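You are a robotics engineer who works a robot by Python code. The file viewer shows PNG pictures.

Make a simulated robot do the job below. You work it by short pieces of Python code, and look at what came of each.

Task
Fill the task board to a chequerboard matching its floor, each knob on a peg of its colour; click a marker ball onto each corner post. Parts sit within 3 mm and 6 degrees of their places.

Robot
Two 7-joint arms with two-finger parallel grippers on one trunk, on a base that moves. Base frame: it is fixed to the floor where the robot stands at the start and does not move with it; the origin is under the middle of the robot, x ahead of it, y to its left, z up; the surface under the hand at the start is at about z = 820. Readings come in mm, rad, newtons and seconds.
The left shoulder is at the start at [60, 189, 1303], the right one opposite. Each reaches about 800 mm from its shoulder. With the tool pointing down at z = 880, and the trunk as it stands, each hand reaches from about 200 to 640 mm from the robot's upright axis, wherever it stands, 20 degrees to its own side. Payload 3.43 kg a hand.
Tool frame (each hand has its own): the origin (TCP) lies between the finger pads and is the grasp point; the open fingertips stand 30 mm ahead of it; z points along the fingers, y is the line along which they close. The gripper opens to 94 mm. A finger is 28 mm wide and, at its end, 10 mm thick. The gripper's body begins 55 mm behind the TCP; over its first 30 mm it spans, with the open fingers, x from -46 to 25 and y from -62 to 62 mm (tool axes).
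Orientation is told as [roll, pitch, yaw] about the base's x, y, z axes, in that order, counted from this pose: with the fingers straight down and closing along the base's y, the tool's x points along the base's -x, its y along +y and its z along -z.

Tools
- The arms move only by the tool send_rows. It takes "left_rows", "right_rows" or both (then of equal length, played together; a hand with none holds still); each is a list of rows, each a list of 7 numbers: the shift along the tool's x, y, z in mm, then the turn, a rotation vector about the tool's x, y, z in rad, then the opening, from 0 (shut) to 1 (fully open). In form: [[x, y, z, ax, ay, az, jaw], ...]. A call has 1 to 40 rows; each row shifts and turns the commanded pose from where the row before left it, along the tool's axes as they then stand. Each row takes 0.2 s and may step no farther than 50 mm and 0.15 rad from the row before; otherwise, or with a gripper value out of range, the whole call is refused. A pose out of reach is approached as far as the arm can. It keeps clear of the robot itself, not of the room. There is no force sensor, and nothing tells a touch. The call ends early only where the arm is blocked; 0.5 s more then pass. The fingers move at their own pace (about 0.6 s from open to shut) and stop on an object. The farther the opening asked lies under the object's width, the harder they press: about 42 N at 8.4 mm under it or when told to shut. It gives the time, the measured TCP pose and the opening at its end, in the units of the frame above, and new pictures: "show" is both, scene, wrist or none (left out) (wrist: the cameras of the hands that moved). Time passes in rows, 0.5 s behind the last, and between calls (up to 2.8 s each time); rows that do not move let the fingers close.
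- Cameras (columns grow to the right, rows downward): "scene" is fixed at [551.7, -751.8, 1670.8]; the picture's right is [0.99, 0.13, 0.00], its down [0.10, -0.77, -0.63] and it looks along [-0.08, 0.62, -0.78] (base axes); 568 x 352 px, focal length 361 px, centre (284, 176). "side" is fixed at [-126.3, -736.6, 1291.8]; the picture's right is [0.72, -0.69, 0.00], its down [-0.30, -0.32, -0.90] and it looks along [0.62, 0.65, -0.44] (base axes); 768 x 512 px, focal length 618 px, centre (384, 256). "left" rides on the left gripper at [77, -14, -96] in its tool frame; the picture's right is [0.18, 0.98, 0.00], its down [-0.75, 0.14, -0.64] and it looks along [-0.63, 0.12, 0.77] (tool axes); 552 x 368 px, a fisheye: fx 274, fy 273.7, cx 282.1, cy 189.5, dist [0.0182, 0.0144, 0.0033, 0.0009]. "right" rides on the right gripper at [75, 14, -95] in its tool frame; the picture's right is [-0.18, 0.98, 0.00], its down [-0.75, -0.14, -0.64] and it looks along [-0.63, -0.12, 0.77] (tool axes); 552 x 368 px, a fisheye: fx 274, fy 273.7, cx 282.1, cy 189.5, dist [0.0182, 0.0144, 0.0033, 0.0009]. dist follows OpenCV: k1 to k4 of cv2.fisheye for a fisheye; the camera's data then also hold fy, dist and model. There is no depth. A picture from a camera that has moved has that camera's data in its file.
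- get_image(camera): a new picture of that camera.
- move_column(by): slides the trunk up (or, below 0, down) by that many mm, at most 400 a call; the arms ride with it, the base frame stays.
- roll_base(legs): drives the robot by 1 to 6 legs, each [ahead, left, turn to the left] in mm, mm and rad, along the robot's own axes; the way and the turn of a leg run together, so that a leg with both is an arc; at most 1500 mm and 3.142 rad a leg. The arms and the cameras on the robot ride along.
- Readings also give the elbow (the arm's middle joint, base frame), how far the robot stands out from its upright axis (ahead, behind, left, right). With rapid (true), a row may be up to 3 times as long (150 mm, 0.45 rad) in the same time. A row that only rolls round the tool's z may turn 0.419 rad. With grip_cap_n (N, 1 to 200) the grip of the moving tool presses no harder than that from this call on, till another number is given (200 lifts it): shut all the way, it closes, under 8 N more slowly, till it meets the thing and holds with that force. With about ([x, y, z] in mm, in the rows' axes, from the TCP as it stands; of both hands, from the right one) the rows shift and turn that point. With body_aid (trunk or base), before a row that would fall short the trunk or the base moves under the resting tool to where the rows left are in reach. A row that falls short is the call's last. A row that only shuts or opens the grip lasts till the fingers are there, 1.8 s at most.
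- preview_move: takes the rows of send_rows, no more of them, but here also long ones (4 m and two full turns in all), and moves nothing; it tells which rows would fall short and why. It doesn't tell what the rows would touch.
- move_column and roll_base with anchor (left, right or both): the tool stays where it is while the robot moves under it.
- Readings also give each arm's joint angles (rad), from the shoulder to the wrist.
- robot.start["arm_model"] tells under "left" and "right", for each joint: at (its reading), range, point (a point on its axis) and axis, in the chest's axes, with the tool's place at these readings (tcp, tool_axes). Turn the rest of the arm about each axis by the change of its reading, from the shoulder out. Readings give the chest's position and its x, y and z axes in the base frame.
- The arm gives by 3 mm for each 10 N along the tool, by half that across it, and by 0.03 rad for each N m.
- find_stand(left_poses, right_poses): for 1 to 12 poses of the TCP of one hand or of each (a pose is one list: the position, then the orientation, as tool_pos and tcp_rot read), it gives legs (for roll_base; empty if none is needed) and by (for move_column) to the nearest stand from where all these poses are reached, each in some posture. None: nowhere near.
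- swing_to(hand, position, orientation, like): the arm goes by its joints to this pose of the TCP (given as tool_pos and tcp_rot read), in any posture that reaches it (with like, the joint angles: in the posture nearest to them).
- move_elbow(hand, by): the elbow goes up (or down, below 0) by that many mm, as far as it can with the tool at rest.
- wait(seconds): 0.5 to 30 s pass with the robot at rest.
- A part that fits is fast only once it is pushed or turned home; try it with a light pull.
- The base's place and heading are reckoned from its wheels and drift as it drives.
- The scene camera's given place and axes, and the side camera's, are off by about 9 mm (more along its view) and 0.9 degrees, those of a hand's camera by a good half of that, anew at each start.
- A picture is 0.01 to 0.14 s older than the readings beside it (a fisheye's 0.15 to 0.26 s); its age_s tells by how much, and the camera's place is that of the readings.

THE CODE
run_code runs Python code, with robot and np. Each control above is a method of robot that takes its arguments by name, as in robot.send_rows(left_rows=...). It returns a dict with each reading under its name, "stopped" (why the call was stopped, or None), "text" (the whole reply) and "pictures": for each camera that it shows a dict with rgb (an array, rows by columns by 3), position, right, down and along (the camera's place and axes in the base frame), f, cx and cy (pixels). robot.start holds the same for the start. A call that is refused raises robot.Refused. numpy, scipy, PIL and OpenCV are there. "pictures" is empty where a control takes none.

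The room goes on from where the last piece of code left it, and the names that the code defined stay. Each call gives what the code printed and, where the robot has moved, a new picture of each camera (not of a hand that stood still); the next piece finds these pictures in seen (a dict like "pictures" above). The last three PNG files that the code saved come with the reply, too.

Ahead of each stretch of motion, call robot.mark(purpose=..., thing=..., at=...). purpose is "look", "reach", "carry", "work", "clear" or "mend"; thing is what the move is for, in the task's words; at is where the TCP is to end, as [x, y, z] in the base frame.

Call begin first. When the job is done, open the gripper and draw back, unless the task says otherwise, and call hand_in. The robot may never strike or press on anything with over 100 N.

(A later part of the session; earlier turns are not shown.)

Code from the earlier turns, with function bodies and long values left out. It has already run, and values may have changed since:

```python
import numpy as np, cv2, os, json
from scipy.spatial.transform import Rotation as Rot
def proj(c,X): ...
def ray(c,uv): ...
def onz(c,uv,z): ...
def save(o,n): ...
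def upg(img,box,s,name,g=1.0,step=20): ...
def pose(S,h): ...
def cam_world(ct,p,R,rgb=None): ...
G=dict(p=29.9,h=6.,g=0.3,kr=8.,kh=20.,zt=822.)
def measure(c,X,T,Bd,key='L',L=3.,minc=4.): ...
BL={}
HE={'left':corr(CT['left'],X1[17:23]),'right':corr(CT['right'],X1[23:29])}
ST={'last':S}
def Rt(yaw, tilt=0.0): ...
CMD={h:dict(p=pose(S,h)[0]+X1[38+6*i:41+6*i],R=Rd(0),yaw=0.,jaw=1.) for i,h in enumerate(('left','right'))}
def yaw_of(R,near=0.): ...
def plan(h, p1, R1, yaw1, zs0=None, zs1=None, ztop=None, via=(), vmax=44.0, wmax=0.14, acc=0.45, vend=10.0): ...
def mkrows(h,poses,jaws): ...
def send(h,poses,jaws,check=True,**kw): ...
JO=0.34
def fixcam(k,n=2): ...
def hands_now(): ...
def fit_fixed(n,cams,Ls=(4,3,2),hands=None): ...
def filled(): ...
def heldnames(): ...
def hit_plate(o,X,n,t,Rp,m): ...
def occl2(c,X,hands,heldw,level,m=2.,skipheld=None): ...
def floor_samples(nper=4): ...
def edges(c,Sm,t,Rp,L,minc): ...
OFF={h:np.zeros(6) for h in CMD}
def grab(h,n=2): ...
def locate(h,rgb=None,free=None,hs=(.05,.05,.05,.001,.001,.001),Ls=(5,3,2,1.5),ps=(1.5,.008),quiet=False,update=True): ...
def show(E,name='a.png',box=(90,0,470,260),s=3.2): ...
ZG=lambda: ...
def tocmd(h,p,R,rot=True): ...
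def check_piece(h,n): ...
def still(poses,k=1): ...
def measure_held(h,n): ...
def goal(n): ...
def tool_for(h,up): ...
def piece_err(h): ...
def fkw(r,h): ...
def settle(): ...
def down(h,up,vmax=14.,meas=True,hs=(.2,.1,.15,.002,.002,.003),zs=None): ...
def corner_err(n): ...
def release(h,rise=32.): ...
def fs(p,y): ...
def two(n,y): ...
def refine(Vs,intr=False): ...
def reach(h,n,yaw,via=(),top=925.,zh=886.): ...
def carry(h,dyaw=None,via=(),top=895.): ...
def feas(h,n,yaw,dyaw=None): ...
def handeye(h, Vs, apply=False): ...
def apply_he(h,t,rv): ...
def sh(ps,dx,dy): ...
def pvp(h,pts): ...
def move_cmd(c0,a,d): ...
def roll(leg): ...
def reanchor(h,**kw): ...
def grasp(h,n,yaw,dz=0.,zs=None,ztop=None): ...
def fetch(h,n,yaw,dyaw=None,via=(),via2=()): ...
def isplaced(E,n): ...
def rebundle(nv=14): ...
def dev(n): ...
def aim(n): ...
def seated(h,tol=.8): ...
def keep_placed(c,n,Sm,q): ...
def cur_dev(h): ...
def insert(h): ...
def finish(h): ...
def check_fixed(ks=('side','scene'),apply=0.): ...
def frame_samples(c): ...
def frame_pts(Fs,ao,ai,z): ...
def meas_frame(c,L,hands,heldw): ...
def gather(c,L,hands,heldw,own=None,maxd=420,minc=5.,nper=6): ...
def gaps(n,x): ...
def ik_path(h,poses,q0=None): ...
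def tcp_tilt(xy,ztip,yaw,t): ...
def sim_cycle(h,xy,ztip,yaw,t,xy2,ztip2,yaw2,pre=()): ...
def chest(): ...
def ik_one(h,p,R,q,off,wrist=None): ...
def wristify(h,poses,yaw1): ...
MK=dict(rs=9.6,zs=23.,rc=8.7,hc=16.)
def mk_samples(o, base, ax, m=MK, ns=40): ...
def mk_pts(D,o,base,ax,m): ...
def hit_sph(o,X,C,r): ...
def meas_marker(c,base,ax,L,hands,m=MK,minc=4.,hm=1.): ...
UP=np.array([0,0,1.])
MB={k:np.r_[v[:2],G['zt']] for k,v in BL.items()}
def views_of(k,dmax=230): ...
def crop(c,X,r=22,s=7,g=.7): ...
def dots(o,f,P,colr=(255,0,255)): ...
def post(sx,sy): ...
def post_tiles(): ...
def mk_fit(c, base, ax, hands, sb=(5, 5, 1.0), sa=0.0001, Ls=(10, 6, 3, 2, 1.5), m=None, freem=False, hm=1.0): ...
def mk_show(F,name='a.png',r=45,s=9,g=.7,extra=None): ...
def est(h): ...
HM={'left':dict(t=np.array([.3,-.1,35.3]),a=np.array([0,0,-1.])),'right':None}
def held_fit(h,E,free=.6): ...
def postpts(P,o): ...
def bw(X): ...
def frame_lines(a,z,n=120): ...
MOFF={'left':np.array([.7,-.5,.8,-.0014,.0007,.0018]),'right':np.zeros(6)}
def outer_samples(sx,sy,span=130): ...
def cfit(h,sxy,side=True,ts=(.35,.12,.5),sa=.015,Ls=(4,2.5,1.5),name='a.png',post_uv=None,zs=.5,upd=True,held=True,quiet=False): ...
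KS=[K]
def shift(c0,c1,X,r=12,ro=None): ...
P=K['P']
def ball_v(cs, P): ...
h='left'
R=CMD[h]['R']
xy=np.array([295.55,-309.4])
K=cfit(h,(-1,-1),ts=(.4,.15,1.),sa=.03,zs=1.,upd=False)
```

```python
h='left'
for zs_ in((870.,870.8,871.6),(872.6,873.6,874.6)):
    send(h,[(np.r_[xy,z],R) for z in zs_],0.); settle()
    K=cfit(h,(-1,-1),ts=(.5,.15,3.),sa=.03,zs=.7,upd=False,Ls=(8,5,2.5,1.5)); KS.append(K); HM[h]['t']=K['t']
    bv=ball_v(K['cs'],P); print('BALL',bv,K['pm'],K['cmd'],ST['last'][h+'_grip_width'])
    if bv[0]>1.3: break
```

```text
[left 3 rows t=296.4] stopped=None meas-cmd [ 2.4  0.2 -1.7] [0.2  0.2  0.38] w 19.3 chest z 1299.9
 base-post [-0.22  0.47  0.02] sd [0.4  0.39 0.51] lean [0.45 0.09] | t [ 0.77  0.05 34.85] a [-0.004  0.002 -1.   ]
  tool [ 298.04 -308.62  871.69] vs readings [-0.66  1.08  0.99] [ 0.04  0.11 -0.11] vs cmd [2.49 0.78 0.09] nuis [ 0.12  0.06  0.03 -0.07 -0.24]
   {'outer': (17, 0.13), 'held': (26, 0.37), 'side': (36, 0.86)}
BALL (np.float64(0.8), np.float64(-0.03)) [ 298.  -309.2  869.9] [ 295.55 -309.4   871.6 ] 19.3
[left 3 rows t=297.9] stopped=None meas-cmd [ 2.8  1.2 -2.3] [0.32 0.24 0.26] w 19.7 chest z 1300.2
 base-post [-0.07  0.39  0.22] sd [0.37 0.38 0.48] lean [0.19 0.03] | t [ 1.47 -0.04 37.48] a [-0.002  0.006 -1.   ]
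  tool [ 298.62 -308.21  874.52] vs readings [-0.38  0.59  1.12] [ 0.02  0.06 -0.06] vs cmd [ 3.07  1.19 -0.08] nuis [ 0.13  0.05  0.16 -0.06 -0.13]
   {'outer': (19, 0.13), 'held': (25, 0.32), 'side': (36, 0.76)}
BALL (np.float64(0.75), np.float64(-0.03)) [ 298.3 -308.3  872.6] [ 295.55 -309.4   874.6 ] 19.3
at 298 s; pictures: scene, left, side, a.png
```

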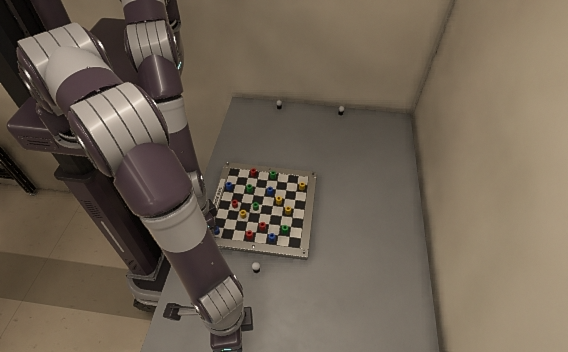

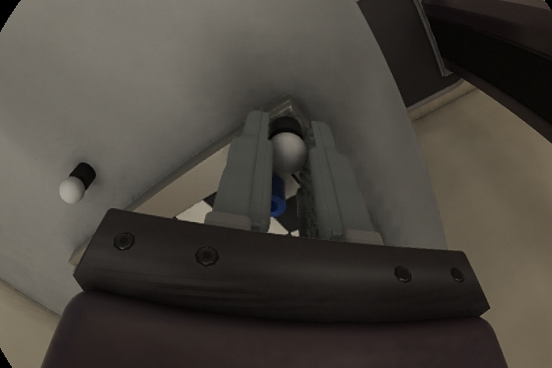

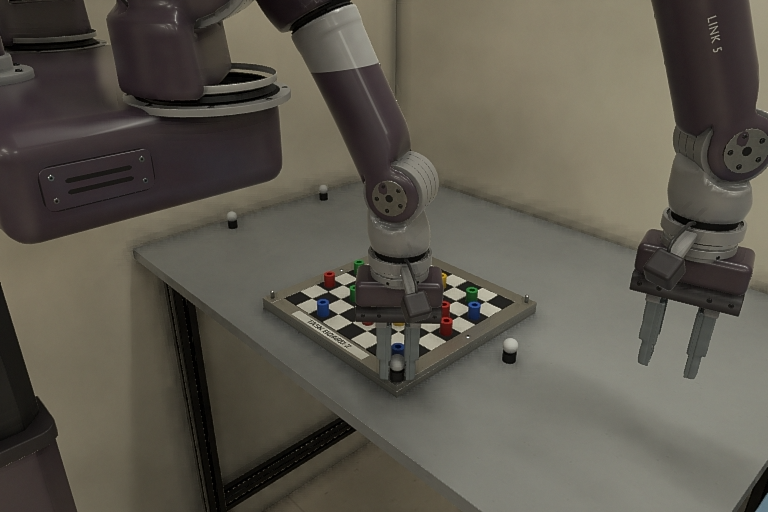

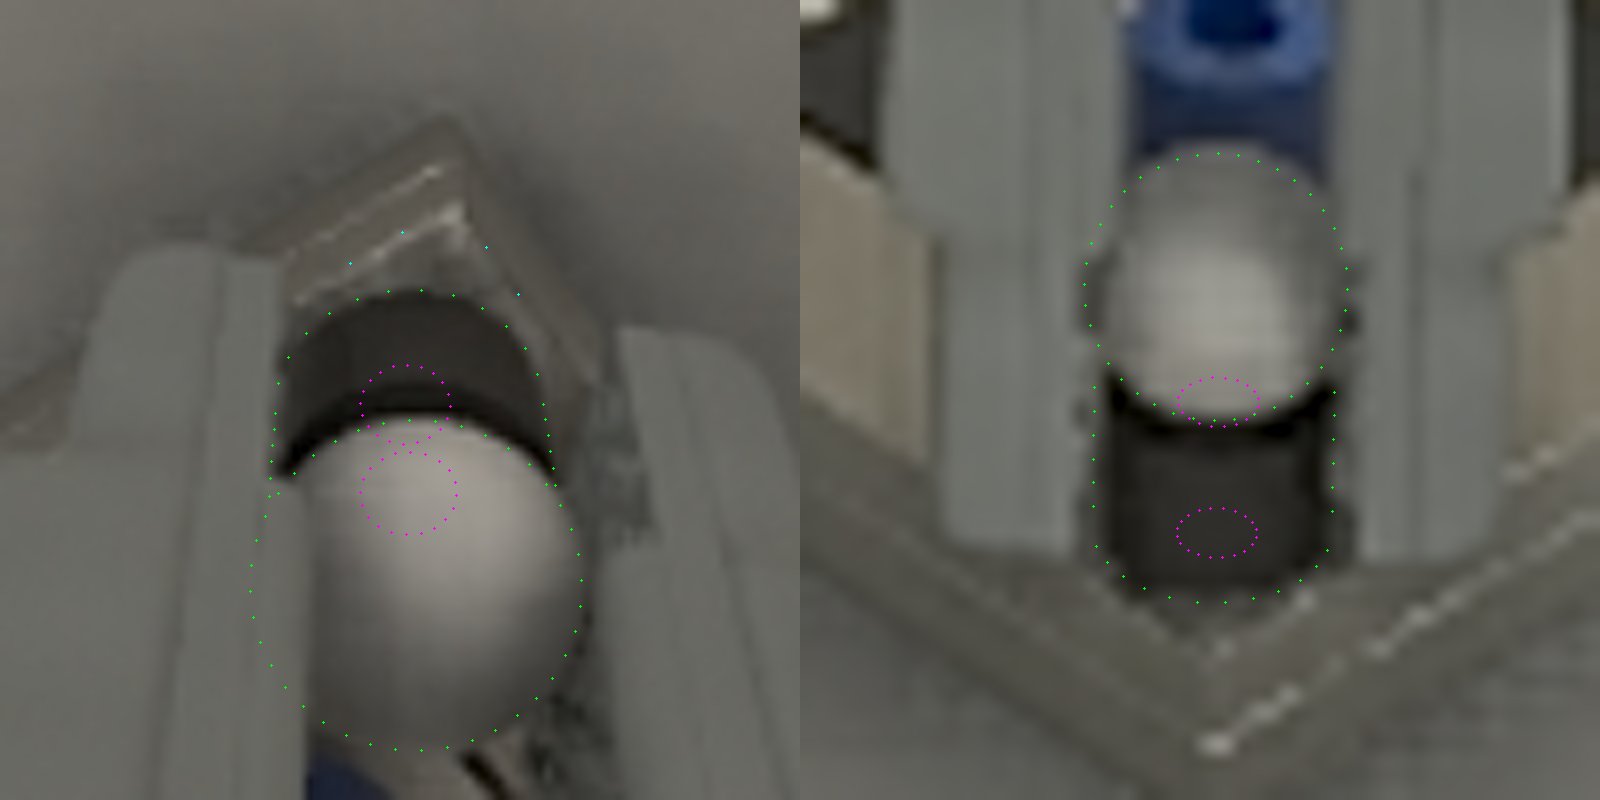

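```python
h='left'
BL['b3']=P+[0,0,22.5]
def grasp_pose(base,yaw,tilt,zc=15.5):
    R=Rt(yaw,tilt); return np.array(base)+[0,0,MK['zs']]-zc*R[:,2],R
HB=np.array([[x,y,z] for x in(-46,25) for y in(-62,62) for z in(-55,-130)]+[[x,y,30] for x in(-14,14) for y in(-27,27)],float)
def wall_check(h,poses):
    out=ik_path(h,poses)
    for (p,R),(q,pts,e) in zip(poses,out):
        print(p.round(0),round(yaw_of(R)),'hand ymax',(HB@R.T+p)[:,1].max().round(0),'wrist',pts[5].round(0),'elbow',pts[3].round(0),'q',q.round(2),round(e,3))
sv=dict(CMD[h])
for nm,tl,pst,yw in(('b1',12,(-1,1),58),('b2',14,(1,1),45)):
    p,R=grasp_pose(MB[nm],90,tl); print(nm,p.round(1),R[:,2].round(2))
    p2,R2=grasp_pose(post(*pst),yw,tl)
    wp=[(CMD[h]['p']+[0,0,50],CMD[h]['R']),((CMD[h]['p']+p)/2+[0,0,60],Rt(68,tl/2)),(p+[0,0,42],R),(p,R),(p+[0,0,50],R),((p+p2)/2+[0,0,60],Rt((90+yw)/2,tl)),(p2+[0,0,35],R2),(p2-[0,0,12],R2)]
    print(robot.preview_move(left_rows=mkrows(h,wp,JO))['text'])
    wall_check(h,wp)
```

```text
b1 [414.  257.7 856.9] [ 0.    0.21 -0.98]
every row is in reach
[ 296. -309.  925.] 45 hand ymax -233.0 wrist [ 296. -309. 1130.] elbow [ 230. -164. 1351.] q [-1.15  0.99  0.59  1.06  0.    0.5   1.93] 0.0
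[355. -26. 926.] 68 hand ymax 34.0 wrist [ 347.  -46. 1130.] elbow [ 318.  -28. 1400.] q [-0.56  0.57  1.    1.57 -1.41  0.1   3.  ] 0.179
[414. 258. 899.] 90 hand ymax 291.0 wrist [ 414.  215. 1099.] elbow [ 347.  190. 1363.] q [ 0.35  0.71  1.02  1.27 -1.26  0.2   2.46] 0.0
[414. 258. 857.] 90 hand ymax 291.0 wrist [ 414.  215. 1057.] elbow [ 353.  192. 1322.] q [ 0.35  0.86  1.03  1.13 -1.37  0.2   2.57] 0.0
[414. 258. 907.] 90 hand ymax 291.0 wrist [ 414.  215. 1107.] elbow [ 346.  189. 1370.] q [ 0.35  0.68  1.02  1.3  -1.23  0.21  2.43] 0.0
[355. 104. 925.] 74 hand ymax 154.0 wrist [ 344.   63. 1126.] elbow [ 328.   65. 1398.] q [-0.16  0.43  1.23  1.55 -1.99  0.23  3.  ] 0.445
[297. -49. 909.] 58 hand ymax 12.0 wrist [ 274.  -85. 1109.] elbow [ 249.  -57. 1379.] q [-0.85  0.41  1.38  1.34 -1.23  0.21  3.  ] 0.091
[297. -49. 862.] 58 hand ymax 12.0 wrist [ 274.  -85. 1062.] elbow [ 247.  -55. 1332.] q [-0.85  0.55  1.5   1.07 -1.19  0.22  3.  ] 0.043
b2 [635.9 257.2 856.8] [ 0.    0.24 -0.97]
every row is in reach
[ 296. -309.  925.] 45 hand ymax -233.0 wrist [ 296. -309. 1130.] elbow [ 230. -164. 1351.] q [-1.15  0.99  0.59  1.06  0.    0.5   1.93] 0.0
[466. -26. 926.] 68 hand ymax 33.0 wrist [ 456.  -49. 1129.] elbow [ 369.  -12. 1385.] q [-0.41  0.87  0.6   1.44 -0.48  0.26  2.06] 0.0
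[636. 257. 899.] 90 hand ymax 289.0 wrist [ 636.  208. 1098.] elbow [ 392.  158. 1209.] q [ 0.2   1.54  0.46  0.12 -0.28  0.96  1.52] 0.032
[636. 257. 857.] 90 hand ymax 289.0 wrist [ 636.  208. 1056.] elbow [ 395.  159. 1173.] q [ 0.2   1.86  0.04  0.24 -0.29  0.96  1.53] 0.01
[636. 257. 907.] 90 hand ymax 289.0 wrist [ 636.  208. 1106.] elbow [ 418.  163. 1264.] q [ 0.2   1.54  0.08  0.69 -0.33  0.8   1.6 ] 0.0
[597. 104. 925.] 68 hand ymax 156.0 wrist [ 578.   58. 1124.] elbow [ 422.   72. 1347.] q [-0.1   1.27  0.09  1.29 -0.53  0.47  1.74] 0.0
[559. -50. 909.] 45 hand ymax 16.0 wrist [ 524.  -85. 1108.] elbow [ 396.  -28. 1342.] q [-0.43  1.29  0.09  1.35 -0.63  0.39  1.79] 0.0
[559. -50. 862.] 45 hand ymax 16.0 wrist [ 524.  -85. 1061.] elbow [ 399.  -29. 1296.] q [-0.43  1.43  0.09  1.22 -0.65  0.38  1.81] 0.0
at 298 s; pictures: scene, side
```

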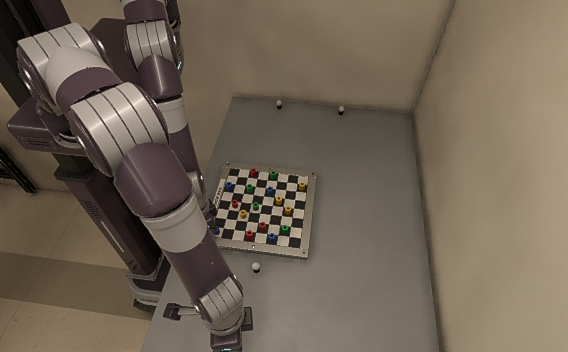

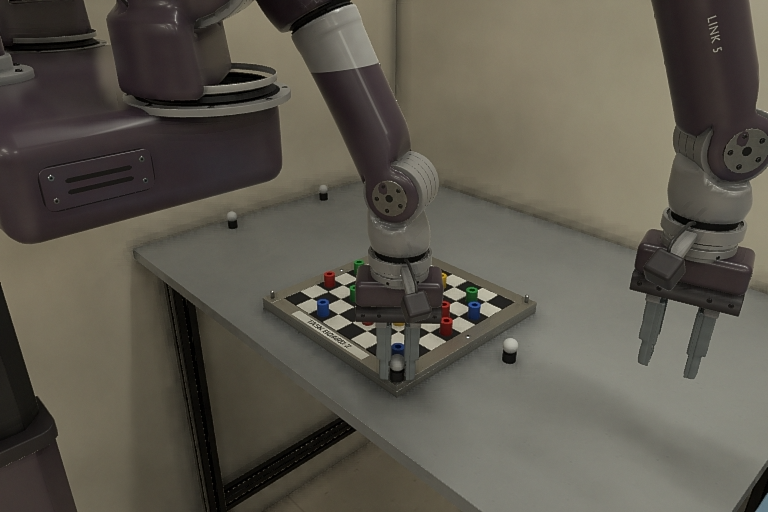

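```python
h='left'
sv={k:(v.copy() if hasattr(v,'copy') else v) for k,v in CMD[h].items()}
def chain(segs):
    out=[]
    for (p,R,yaw,kw) in segs:
        ps=plan(h,p,R,yaw,**kw); out+=ps; CMD[h].update(p=p,R=R,yaw=yaw)
    CMD[h].update({k:(v.copy() if hasattr(v,'copy') else v) for k,v in sv.items()}); return out
p,R=grasp_pose(MB['b1'],90,12); p2,R2=grasp_pose(post(-1,1),45,12)
p3,R3=grasp_pose(MB['b2'],90,14); p4,R4=grasp_pose(post(1,1),45,14)
ps=chain([(p+[0,-9,44],R,90,dict(zs0=915,ztop=935)),(p,R,90,{}),(p2+[0,0,35],R2,45,dict(zs0=880,ztop=925)),(p2,R2,45,{}),(p3+[0,-11,44],R3,90,dict(zs0=915,ztop=930)),(p3,R3,90,{}),(p4+[0,0,35],R4,45,dict(zs0=880,ztop=920))])
out=ik_path(h,ps)
for i,((pp,RR),(q,pts,e)) in enumerate(zip(ps,out)):
    if i%2==0: print(i,pp.round(0),round(yaw_of(RR)),'ymax',(HB@RR.T+pp)[:,1].max().round(0),'wr',pts[5].round(0),'el',pts[3].round(0),q.round(2),round(e,3))
print(ST['last']['left_joint angles'],ST['last']['left_elbow'])
print(robot.preview_move(left_rows=mkrows(h,ps[:40],JO))['text'])
```

```text
0 [ 296. -309.  888.] 45 ymax -233.0 wr [ 296. -309. 1093.] el [ 231. -168. 1317.] [-1.15  1.11  0.59  0.96  0.    0.48  1.93] 0.0
2 [ 305. -264.  928.] 49 ymax -189.0 wr [ 303. -267. 1133.] el [ 243. -153. 1373.] [-1.09  0.91  0.6   1.26 -0.04  0.37  1.97] 0.0
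4 [ 323. -179.  933.] 55 ymax -108.0 wr [ 318. -188. 1138.] el [ 272. -125. 1399.] [-0.95  0.82  0.6   1.56 -0.25  0.18  2.16] 0.0
6 [341. -94. 935.] 62 ymax -29.0 wr [ 334. -109. 1139.] el [ 306.  -83. 1409.] [-0.76  0.74  0.67  1.71 -1.16  0.08  3.  ] 0.002
8 [359.  -9. 935.] 69 ymax 50.0 wr [ 351.  -31. 1139.] el [ 317.  -13. 1409.] [-0.5   0.51  1.04  1.57 -1.3   0.11  3.  ] 0.01
10 [377.  75. 933.] 76 ymax 127.0 wr [ 370.   47. 1136.] el [ 331.   54. 1406.] [-0.21  0.45  1.15  1.52 -1.47  0.14  3.  ] 0.002
12 [395. 160. 929.] 83 ymax 203.0 wr [ 391.  125. 1130.] el [ 340.  120. 1398.] [ 0.08  0.49  1.14  1.45 -1.43  0.17  2.79] 0.0
14 [410. 229. 916.] 88 ymax 265.0 wr [ 409.  188. 1117.] el [ 341.  168. 1380.] [ 0.28  0.58  1.11  1.31 -1.2   0.2   2.45] 0.0
16 [414. 249. 901.] 90 ymax 282.0 wr [ 414.  206. 1101.] el [ 342.  181. 1363.] [ 0.33  0.66  1.1   1.22 -1.16  0.21  2.38] 0.0
18 [414. 254. 874.] 90 ymax 288.0 wr [ 414.  212. 1075.] el [ 345.  186. 1337.] [ 0.34  0.76  1.11  1.13 -1.22  0.21  2.43] 0.0
20 [414. 258. 857.] 90 ymax 291.0 wr [ 414.  215. 1057.] el [ 346.  189. 1320.] [ 0.35  0.83  1.11  1.06 -1.24  0.21  2.44] 0.0
22 [412. 251. 896.] 89 ymax 286.0 wr [ 411.  209. 1097.] el [ 342.  184. 1360.] [ 0.34  0.67  1.11  1.22 -1.22  0.21  2.42] 0.0
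24 [384. 181. 921.] 79 ymax 226.0 wr [ 376.  139. 1122.] el [ 335.  133. 1391.] [ 0.14  0.48  1.2   1.44 -1.79  0.2   3.  ] 0.016
26 [355. 105. 925.] 68 ymax 160.0 wr [ 339.   66. 1126.] el [ 299.   71. 1395.] [-0.16  0.26  1.47  1.38 -1.71  0.2   3.  ] 0.037
28 [326.  29. 924.] 56 ymax 92.0 wr [ 303.   -6. 1124.] el [ 266.   14. 1394.] [-0.51  0.19  1.57  1.35 -1.52  0.21  3.  ] 0.005
30 [303. -30. 918.] 48 ymax 37.0 wr [ 275.  -61. 1119.] el [ 241.  -28. 1387.] [-0.78  0.23  1.56  1.3  -1.31  0.22  2.91] 0.0
32 [296. -49. 909.] 45 ymax 19.0 wr [ 266.  -79. 1109.] el [ 233.  -42. 1378.] [-0.86  0.29  1.55  1.24 -1.25  0.22  2.88] 0.0
34 [296. -49. 881.] 45 ymax 19.0 wr [ 266.  -79. 1081.] el [ 238.  -47. 1350.] [-0.86  0.42  1.57  1.12 -1.37  0.21  3.  ] 0.0
36 [296. -49. 888.] 45 ymax 19.0 wr [ 266.  -79. 1089.] el [ 236.  -45. 1357.] [-0.86  0.38  1.57  1.15 -1.32  0.21  2.96] 0.0
38 [333. -17. 926.] 50 ymax 48.0 wr [ 305.  -50. 1126.] el [ 254.  -11. 1391.] [-0.66  0.22  1.55  1.26 -1.14  0.23  2.65] 0.0
40 [399.  41. 929.] 59 ymax 101.0 wr [ 376.    2. 1129.] el [ 287.   35. 1385.] [-0.36  0.27  1.52  1.12 -0.87  0.28  2.23] 0.0
42 [466.  98. 930.] 67 ymax 152.0 wr [ 448.   56. 1130.] el [ 308.   74. 1363.] [-0.14  0.4   1.5   0.82 -0.56  0.41  1.83] 0.0
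44 [532. 156. 929.] 76 ymax 202.0 wr [ 521.  110. 1128.] el [ 321.  105. 1314.] [ 0.02  0.65  1.48  0.31 -0.37  0.67  1.6 ] 0.0
46 [597. 212. 922.] 85 ymax 249.0 wr [ 580.  162. 1103.] el [ 352.  132. 1249.] [ 0.13  1.1   1.14  0.03 -0.29  0.93  1.52] 0.107
48 [633. 244. 907.] 90 ymax 276.0 wr [ 633.  194. 1107.] el [ 388.  151. 1218.] [ 0.17  1.45  0.59  0.08 -0.28  0.96  1.54] 0.035
50 [636. 249. 892.] 90 ymax 280.0 wr [ 636.  199. 1091.] el [ 393.  154. 1206.] [ 0.18  1.56  0.43  0.14 -0.29  0.96  1.55] 0.019
52 [636. 256. 862.] 90 ymax 287.0 wr [ 636.  206. 1061.] el [ 395.  158. 1178.] [ 0.19  1.8   0.13  0.22 -0.29  0.96  1.54] 0.008
54 [636. 257. 870.] 90 ymax 289.0 wr [ 636.  208. 1069.] el [ 408.  161. 1211.] [ 0.2   1.72  0.07  0.46 -0.31  0.87  1.57] 0.0
56 [623. 207. 913.] 83 ymax 246.0 wr [ 617.  158. 1111.] el [ 425.  136. 1304.] [ 0.11  1.42  0.08  0.99 -0.4   0.64  1.65] 0.0
58 [603. 125. 920.] 71 ymax 175.0 wr [ 586.   78. 1119.] el [ 424.   85. 1338.] [-0.05  1.31  0.08  1.25 -0.51  0.49  1.73] 0.0
60 [582.  41. 919.] 58 ymax 101.0 wr [ 556.   -1. 1118.] el [ 415.   31. 1350.] [-0.23  1.27  0.08  1.36 -0.6   0.41  1.79] 0.0
62 [565. -27. 916.] 48 ymax 38.0 wr [ 532.  -64. 1115.] el [ 402.  -14. 1349.] [-0.38  1.27  0.08  1.38 -0.63  0.39  1.8 ] 0.0
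64 [559. -50. 909.] 45 ymax 16.0 wr [ 524.  -85. 1108.] el [ 397.  -28. 1342.] [-0.43  1.29  0.08  1.36 -0.63  0.39  1.79] 0.0
[-1.148, 1.157, 0.592, 0.906, 0.003, 0.492, 1.932] [234.0, -167.8, 1301.9]
every row is in reach
at 298 s; pictures: scene, side
```

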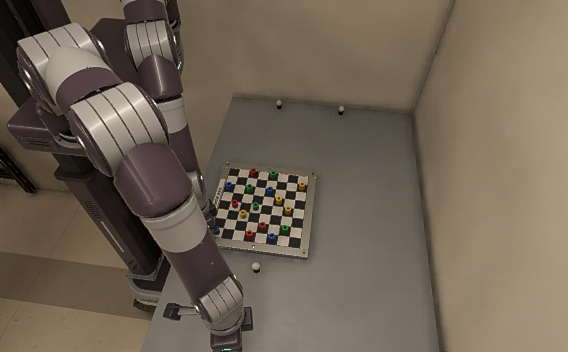

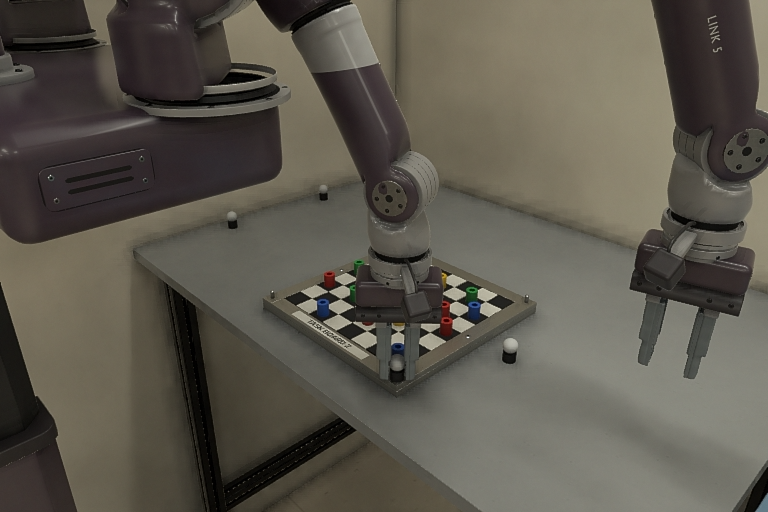

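```python
h='left'
robot.mark(purpose='clear',thing='marker ball on the corner post',at=[297.5,-309.,915.])
send(h,[(CMD[h]['p'],CMD[h]['R'])],JO)
print('opening',ST['last'][h+'_grip_width'])
assert ST['last'][h+'_grip_width']>28
HM[h]=None
p3,R3=grasp_pose(MB['b2'],90,14)
robot.mark(purpose='reach',thing='marker ball',at=[float(v) for v in p3])
OFF[h]=np.array([0.,-.5,.8,0,0,.002])
p,R=tocmd(h,p3-44*R3[:,2],R3)
ps=plan(h,p,R,90,zs0=915,ztop=935)
send(h,ps,JO,grip_cap_n=200); settle()
print(ST['last']['text'])
def see_ball(h,nm,b0=None,name='a.png',**kw):
    pm,Rm=pose(ST['last'],h); w=ST['last'][h+'_grip_width']
    p=pm+MOFF[h][:3]; R=Rot.from_rotvec(MOFF[h][3:]).as_matrix()@Rm
    c=cam_world(HE[h],p,R,grab(h,3))
    F=mk_fit(c,MB[nm] if b0 is None else b0,UP,[(p,R,w)],**kw); F['p']=p; F['R']=R; F['t']=(F['b']-p)@R; F['at']=UP@R
    print(' ball',F['b'].round(2),'sd',F['sd'][:3].round(2),F['n'],np.abs(F['r']).mean().round(2),'tool',F['t'].round(2),'sphere',((F['b']+UP*MK['zs']-p)@R).round(2))
    if name: mk_show(F,name)
    return F
F=see_ball(h,'b2')
cs=fixcam('side',4); print('first ball',ball_v(cs,post(-1,-1)))
```

```text
[left 1 rows t=299.1] stopped=None meas-cmd [ 1.1  1.5 -0.1] [0.04 0.28 0.21] w 32.2 chest z 1300.2
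opening 32.2
[left 19 rows t=303.6] stopped=None meas-cmd [ 2.3  0.3 -0.4] [0.09 0.33 0.27] w 32.2 chest z 1300.8
time_s: 304.1
left_tool_pos: [638.2, 247.5, 898.2]
left_tcp_rot: [0.006, -0.246, 1.572]
left_grip_width: 32.2
left_joint angles: [0.175, 1.487, 0.279, 0.52, -0.328, 0.843, 1.613]
left_elbow: [411.2, 159.3, 1249.7]
right_tool_pos: [437.3, -558.6, 948.7]
right_tcp_rot: [0.004, 0.002, 0.258]
right_grip_width: 32.2
right_joint angles: [0.726, 0.97, 0.394, 1.374, 0.005, 0.405, -0.986]
right_elbow: [333.2, -467.0, 1390.7]
trunk travel left (down, up): [-876.0, 114.0]
robot x, y, heading: [51.2, -88.9, 0.008]
stands out: [636.0, 260.0, 361.0, 529.0]
chest position: [53.6, -85.3, 1300.8]
chest axes: [[1.0, 0.0034, -0.0023], [-0.0034, 1.0, 0.0007], [0.0023, -0.0007, 1.0]]
 ball [637.61 261.28 820.2 ] sd [0.05 0.23 0.31] [40, 10, 12] 0.11 tool [ 5.23  0.72 79.92] sphere [-0.09  0.86 58.6 ]
first ball (np.float64(0.79), np.float64(-0.03))
at 304 s; pictures: scene, left, side, a.png
```

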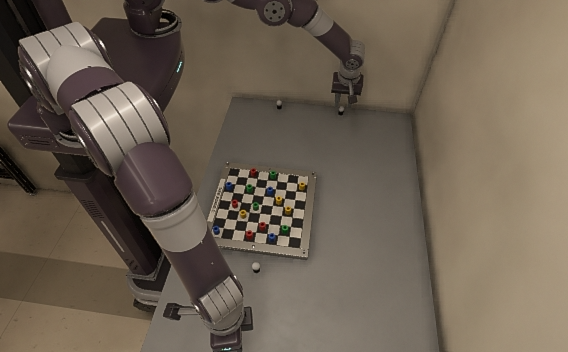

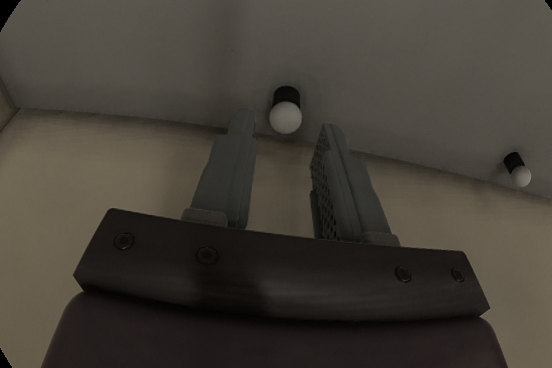

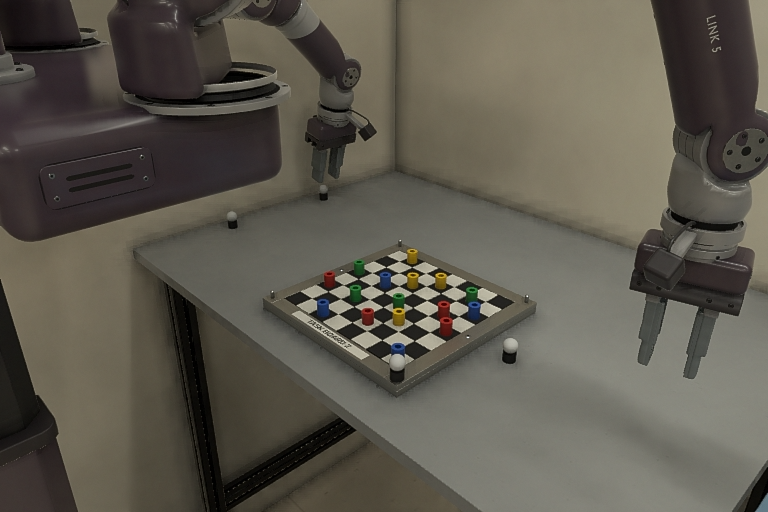

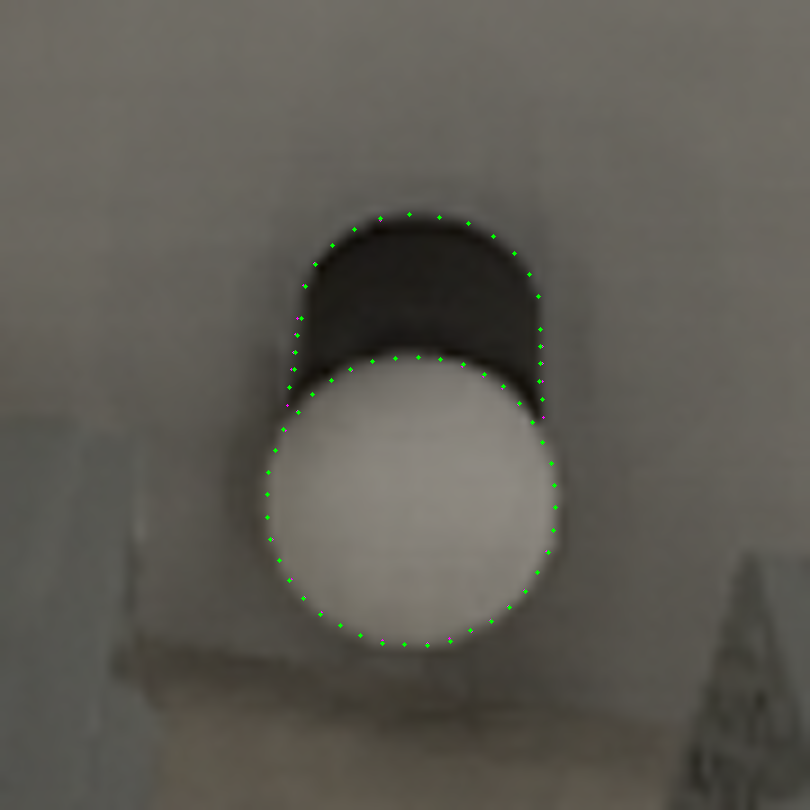

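```python
h='left'
c=F['c']; im=np.asarray(c['rgb'],np.float32); rb=cv2.GaussianBlur((im[...,0]-im[...,2])/im.sum(2),(0,0),1.)
ys=[]
for u in(120,170,200,270,290,380,420):
    col=rb[100:185,u]; v=100+np.argmax(np.gradient(col)); ys.append(onz(c,np.array([u,v],float),G['zt'])[1])
print('wall y',np.round(ys,1))
assert np.median(ys)>305
def go_grasp(h,F,nm,zc=15.5):
    s=(F['b']+UP*MK['zs']-F['p'])@F['R']
    p1=CMD[h]['p']+F['R']@(s-[0,0,zc])
    send(h,plan(h,p1,CMD[h]['R'],CMD[h]['yaw']),JO); settle()
    F1=see_ball(h,nm,F['b'],None); s=(F1['b']+UP*MK['zs']-F1['p'])@F1['R']
    o=mk_show(F1,None)
    if abs(s[0])<3 and abs(s[1])<2 and zc-2.2<s[2]<zc+3:
        send(h,[(CMD[h]['p'],CMD[h]['R'])],0.,grip_cap_n=200); settle()
        w=ST['last'][h+'_grip_width']; c=dict(HE[h]); c['rgb']=grab(h,3)
        t0=F1['t'].copy(); t0[1]=-.1
        F2=mk_fit(c,t0,F1['at'],[(np.zeros(3),np.eye(3),w)],sb=(.6,.2,.2),sa=.02,Ls=(3,2,1.5))
        print(' held',F2['b'].round(2),F2['a'].round(3),'was',F1['t'].round(2),F1['at'].round(3),F2['n'],'w',w)
        HM[h]=dict(t=F2['b'],a=F2['a'],t0=F1['t'],a0=F1['at'],F1=F1); BL.pop(nm,None); o=np.hstack([o,mk_show(F2,None)])
    save(o,'a.png'); return F1
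F1=go_grasp(h,F,'b2')
```

```text
code100:2: RuntimeWarning: invalid value encountered in divide
  c=F['c']; im=np.asarray(c['rgb'],np.float32); rb=cv2.GaussianBlur((im[...,0]-im[...,2])/im.sum(2),(0,0),1.)
wall y [297.8 297.5 297.8 297.5 299.2 297.9 298.1]
Traceback (most recent call last):
  File "code100", line 7, in <module>
    assert np.median(ys)>305
           ^^^^^^^^^^^^^^^^^
AssertionError
at 304 s; pictures: none, as the robot has not moved
```

```python
cs=fixcam('side',4); cc=fixcam('scene',4); c=F['c']
def vline(cam,x,y,o,box,s,colr,z0=800,z1=1100):
    for u in proj(cam,np.c_[np.full(40,x),np.full(40,y),np.linspace(z0,z1,40)]): cv2.circle(o,tuple(((u-box[:2]+.5)*s).astype(int)),1,colr,-1)
gs=np.asarray(cs['rgb'],np.float32).mean(2); gc=np.asarray(cc['rgb'],np.float32).mean(2)
A=[];bb=[]
for v in(20,60,100,140):
    row=gs[v-5:v+5,388:406].mean(0); u=388+np.argmin(row); d=ray(cs,np.array([u,v],float)); n=np.array([-d[1],d[0]]);n/=np.linalg.norm(n); A.append(n); bb.append(n@cs['position'][:2])
for v,u0 in((10,450),(40,439),(70,428),(95,419)):
    row=gc[v,u0-7:u0+7]; u=u0-7+np.argmin(row); d=ray(cc,np.array([u,v],float)); n=np.array([-d[1],d[0]]);n/=np.linalg.norm(n); A.append(n); bb.append(n@cc['position'][:2])
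xy=np.linalg.lstsq(np.array(A),np.array(bb),rcond=None)[0]; print('corner',xy,np.array(A)@xy-bb)
b1_=(360,120,440,200); o1=upg(cs['rgb'],b1_,9,None,.8); vline(cs,*xy,o1,np.array(b1_),9,(255,0,255))
b2_=(0,80,80,160); o2=upg(c['rgb'],b2_,9,None,.55); vline(c,*xy,o2,np.array(b2_),9,(255,0,255),800,950); vline(c,xy[0],298,o2,np.array(b2_),9,(0,255,0),800,950)
save(np.hstack([o1,o2]),'a.png')
upg(cs['rgb'],(280,40,400,210),6,'b.png',.8)
```

```text
corner [893.466 305.036] [-0.159  0.701 -0.724  0.17  -1.5    1.639 -0.562  0.434]
at 304 s; pictures: a.png, b.png
```

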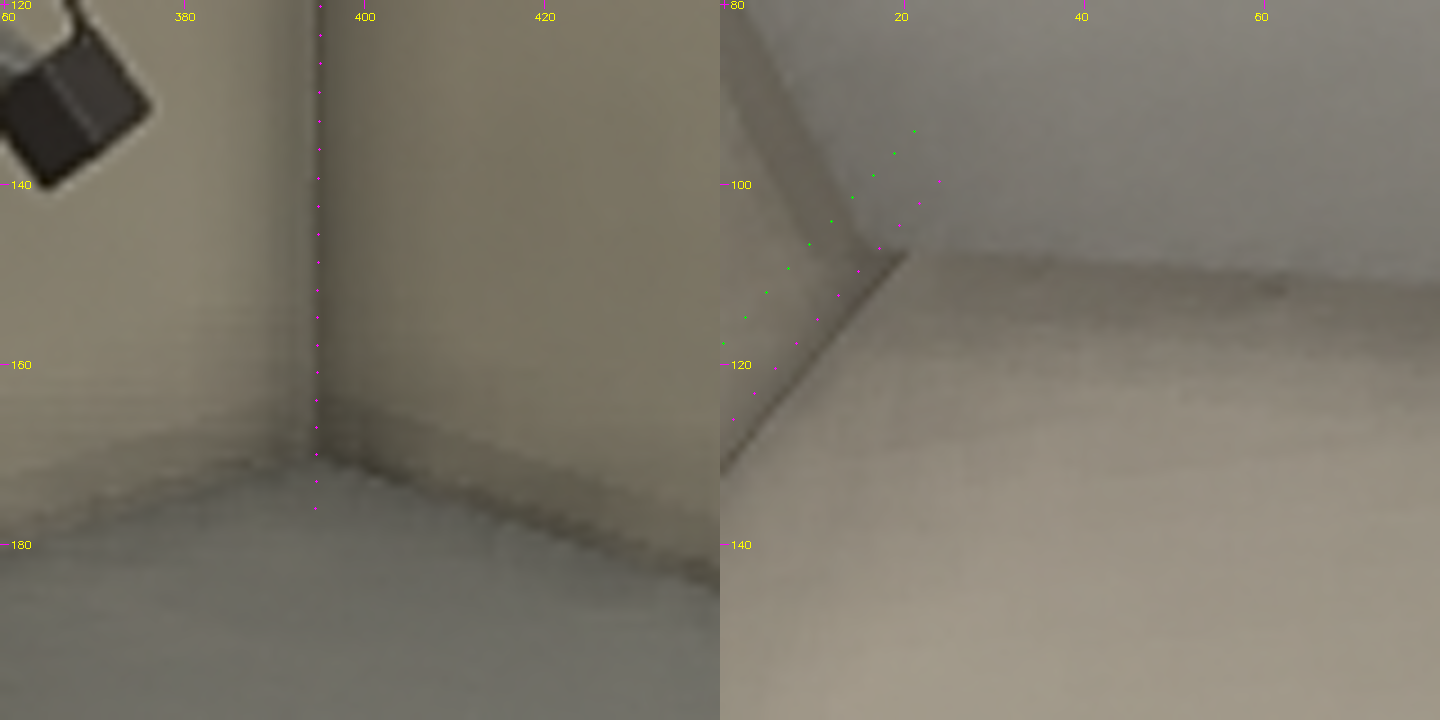

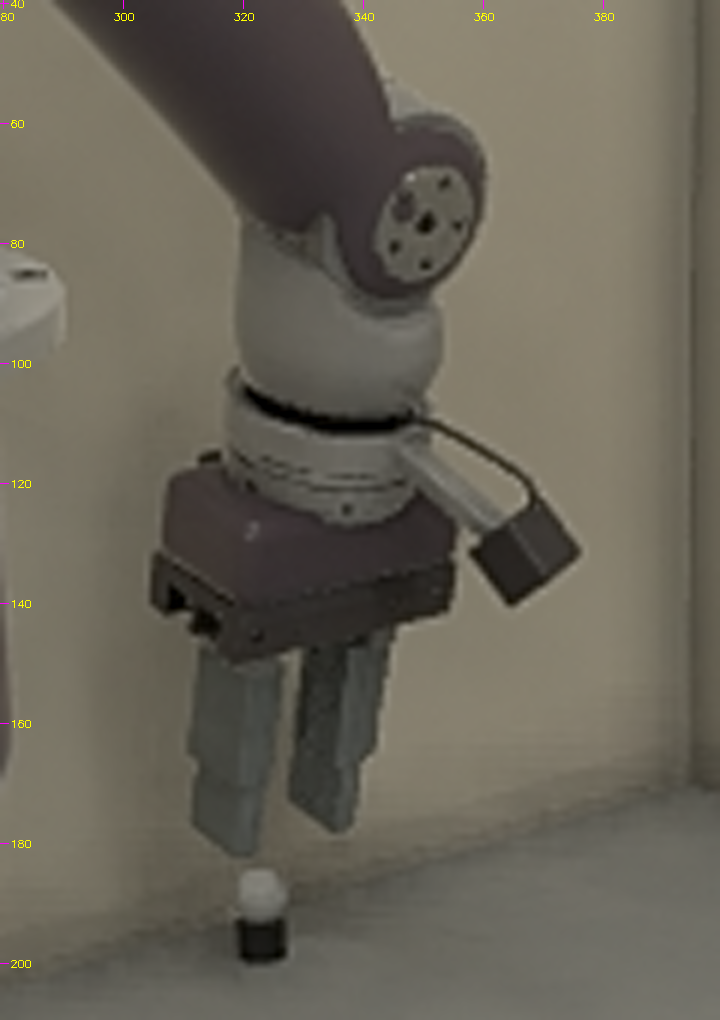

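```python
h='left'
def go_grasp(h,F,nm,zc=15.5):
    s=(F['b']+UP*MK['zs']-F['p'])@F['R']
    p1=CMD[h]['p']+F['R']@(s-[0,0,zc])
    send(h,plan(h,p1,CMD[h]['R'],CMD[h]['yaw']),JO); settle()
    F1=see_ball(h,nm,F['b'],None); s=(F1['b']+UP*MK['zs']-F1['p'])@F1['R']
    o=mk_show(F1,None)
    if abs(s[0])<3 and abs(s[1])<2 and zc-2.2<s[2]<zc+3:
        send(h,[(CMD[h]['p'],CMD[h]['R'])],0.,grip_cap_n=200); settle()
        w=ST['last'][h+'_grip_width']; c=dict(HE[h]); c['rgb']=grab(h,3)
        t0=F1['t'].copy(); t0[1]=-.1
        F2=mk_fit(c,t0,F1['at'],[(np.zeros(3),np.eye(3),w)],sb=(.6,.2,.2),sa=.02,Ls=(3,2,1.5))
        print(' held',F2['b'].round(2),F2['a'].round(3),'was',F1['t'].round(2),F1['at'].round(3),F2['n'],'w',w)
        HM[h]=dict(t=F2['b'],a=F2['a'],t0=F1['t'],a0=F1['at'],F1=F1); BL.pop(nm,None); o=np.hstack([o,mk_show(F2,None)])
    save(o,'a.png'); return F1
F1=go_grasp(h,F,'b2')
```

```text
[left 4 rows t=305.9] stopped=None meas-cmd [1.4 0.7 1.5] [0.21 0.33 0.27] w 32.2 chest z 1300.8
 ball [637.29 262.52 819.44] sd [0.05 0.2  0.22] [31, 12, 12] 0.19 tool [ 5.03 -0.77 39.62] sphere [-0.29 -0.62 18.3 ]
[left 1 rows t=306.9] stopped=None meas-cmd [1.  1.1 1.2] [0.21 0.39 0.22] w 17.7 chest z 1300.8
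 held [ 5.06 -0.2  39.63] [-0.244  0.013 -0.97 ] was [ 5.03 -0.77 39.62] [-0.242  0.007 -0.97 ] [10, 0, 9] w 17.5
at 307 s; pictures: scene, left, side, a.png
```

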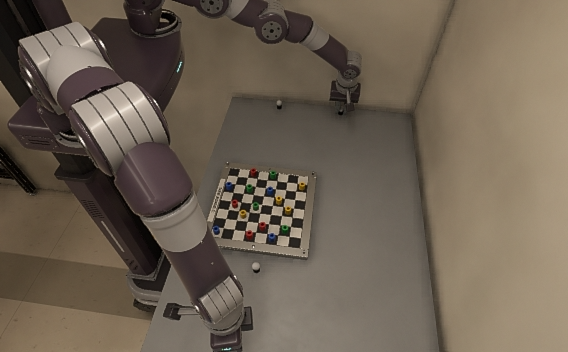

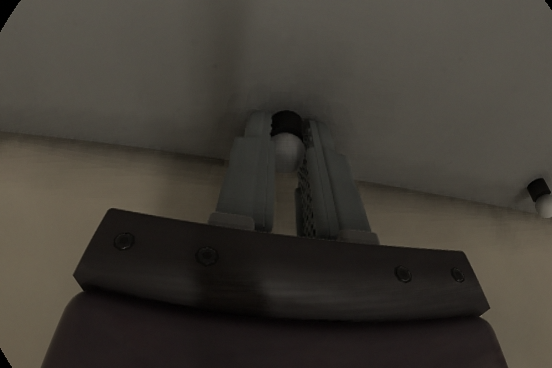

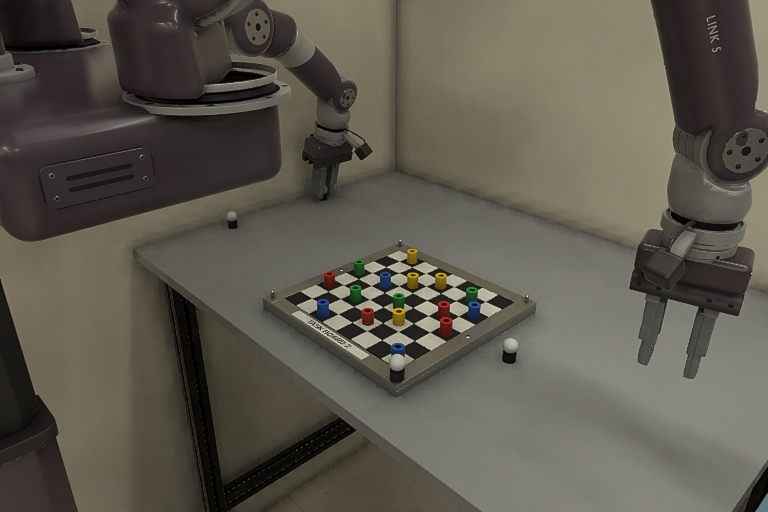

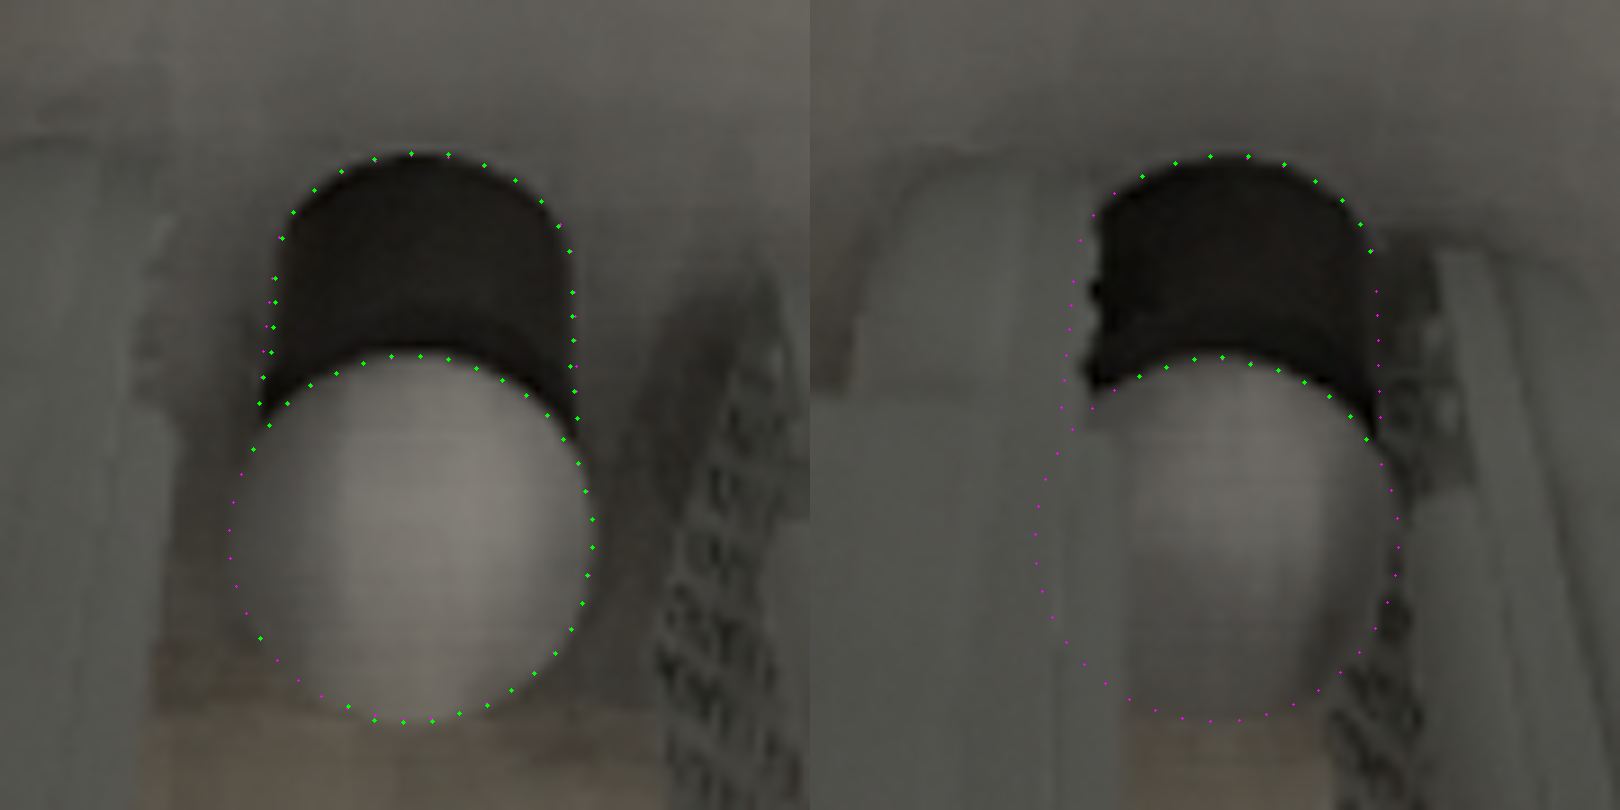

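```python
h='left'
H=HM[h]; H['t']=np.array([5.18,-.15,39.4]); H['a']=np.array([-.243,.008,-.97]); H['a']/=np.linalg.norm(H['a'])
P=post(1,1); print(P)
OFF[h]=np.array([1.2,.3,1.,0.001,0.003,.003])
def upright(R,a):
    v=R@a; ax=np.cross(v,UP); return Rot.from_rotvec(ax).as_matrix()@R
Rg=upright(Rt(45,14),H['a'])
robot.mark(purpose='carry',thing='marker ball to the corner post',at=[float(v) for v in P-Rg@H['t']])
p,R=tocmd(h,P+[0,0,20.]-Rg@H['t'],Rg)
ps=plan(h,p,R,45,zs0=870,zs1=p[2]+6,ztop=925)
print(np.array([np.r_[q[0],(HB@q[1].T+q[0])[:,1].max()] for q in ps]).round(0))
send(h,ps,0.); settle()
K=cfit(h,(1,1),ts=(.3,.12,.4),sa=.01,Ls=(7,4,2.5,1.5)); KS=[K]
print(ST['last']['left_joint angles'])
```

```text
[561.442 -47.485 836.821]
[[635. 258. 871. 289.]
 [631. 242. 899. 276.]
 [621. 203. 916. 243.]
 [611. 161. 923. 207.]
 [600. 119. 925. 170.]
 [589.  76. 925. 132.]
 [579.  34. 923.  94.]
 [568.  -6. 920.  56.]
 [561. -36. 914.  29.]
 [557. -51. 903.  15.]
 [557. -51. 895.  15.]]
[left 11 rows t=310.7] stopped=None meas-cmd [ 0.4 -1.1  0.7] [0.34 0.49 0.26] w 17.5 chest z 1302.8
 base-post [-0.76 -1.25 20.47] sd [0.25 0.26 0.35] lean [ 0.36 -0.04] | t [ 5.13 -0.19 39.48] a [-0.245  0.009 -0.969]
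  tool [557.75 -52.21 896.84] vs readings [-0.55  0.59  0.04] [-0.04 -0.04  0.07] vs cmd [ 0.6  -1.09  1.54] nuis [ 0.    0.02 -0.11 -0.03  0.11]
   {'floor': (19, 0.16), 'held': (21, 0.37), 'side': (34, 0.56)}
[-0.438, 1.147, 0.501, 1.019, -0.555, 0.461, 1.719]
at 311 s; pictures: scene, left, side, a.png
```

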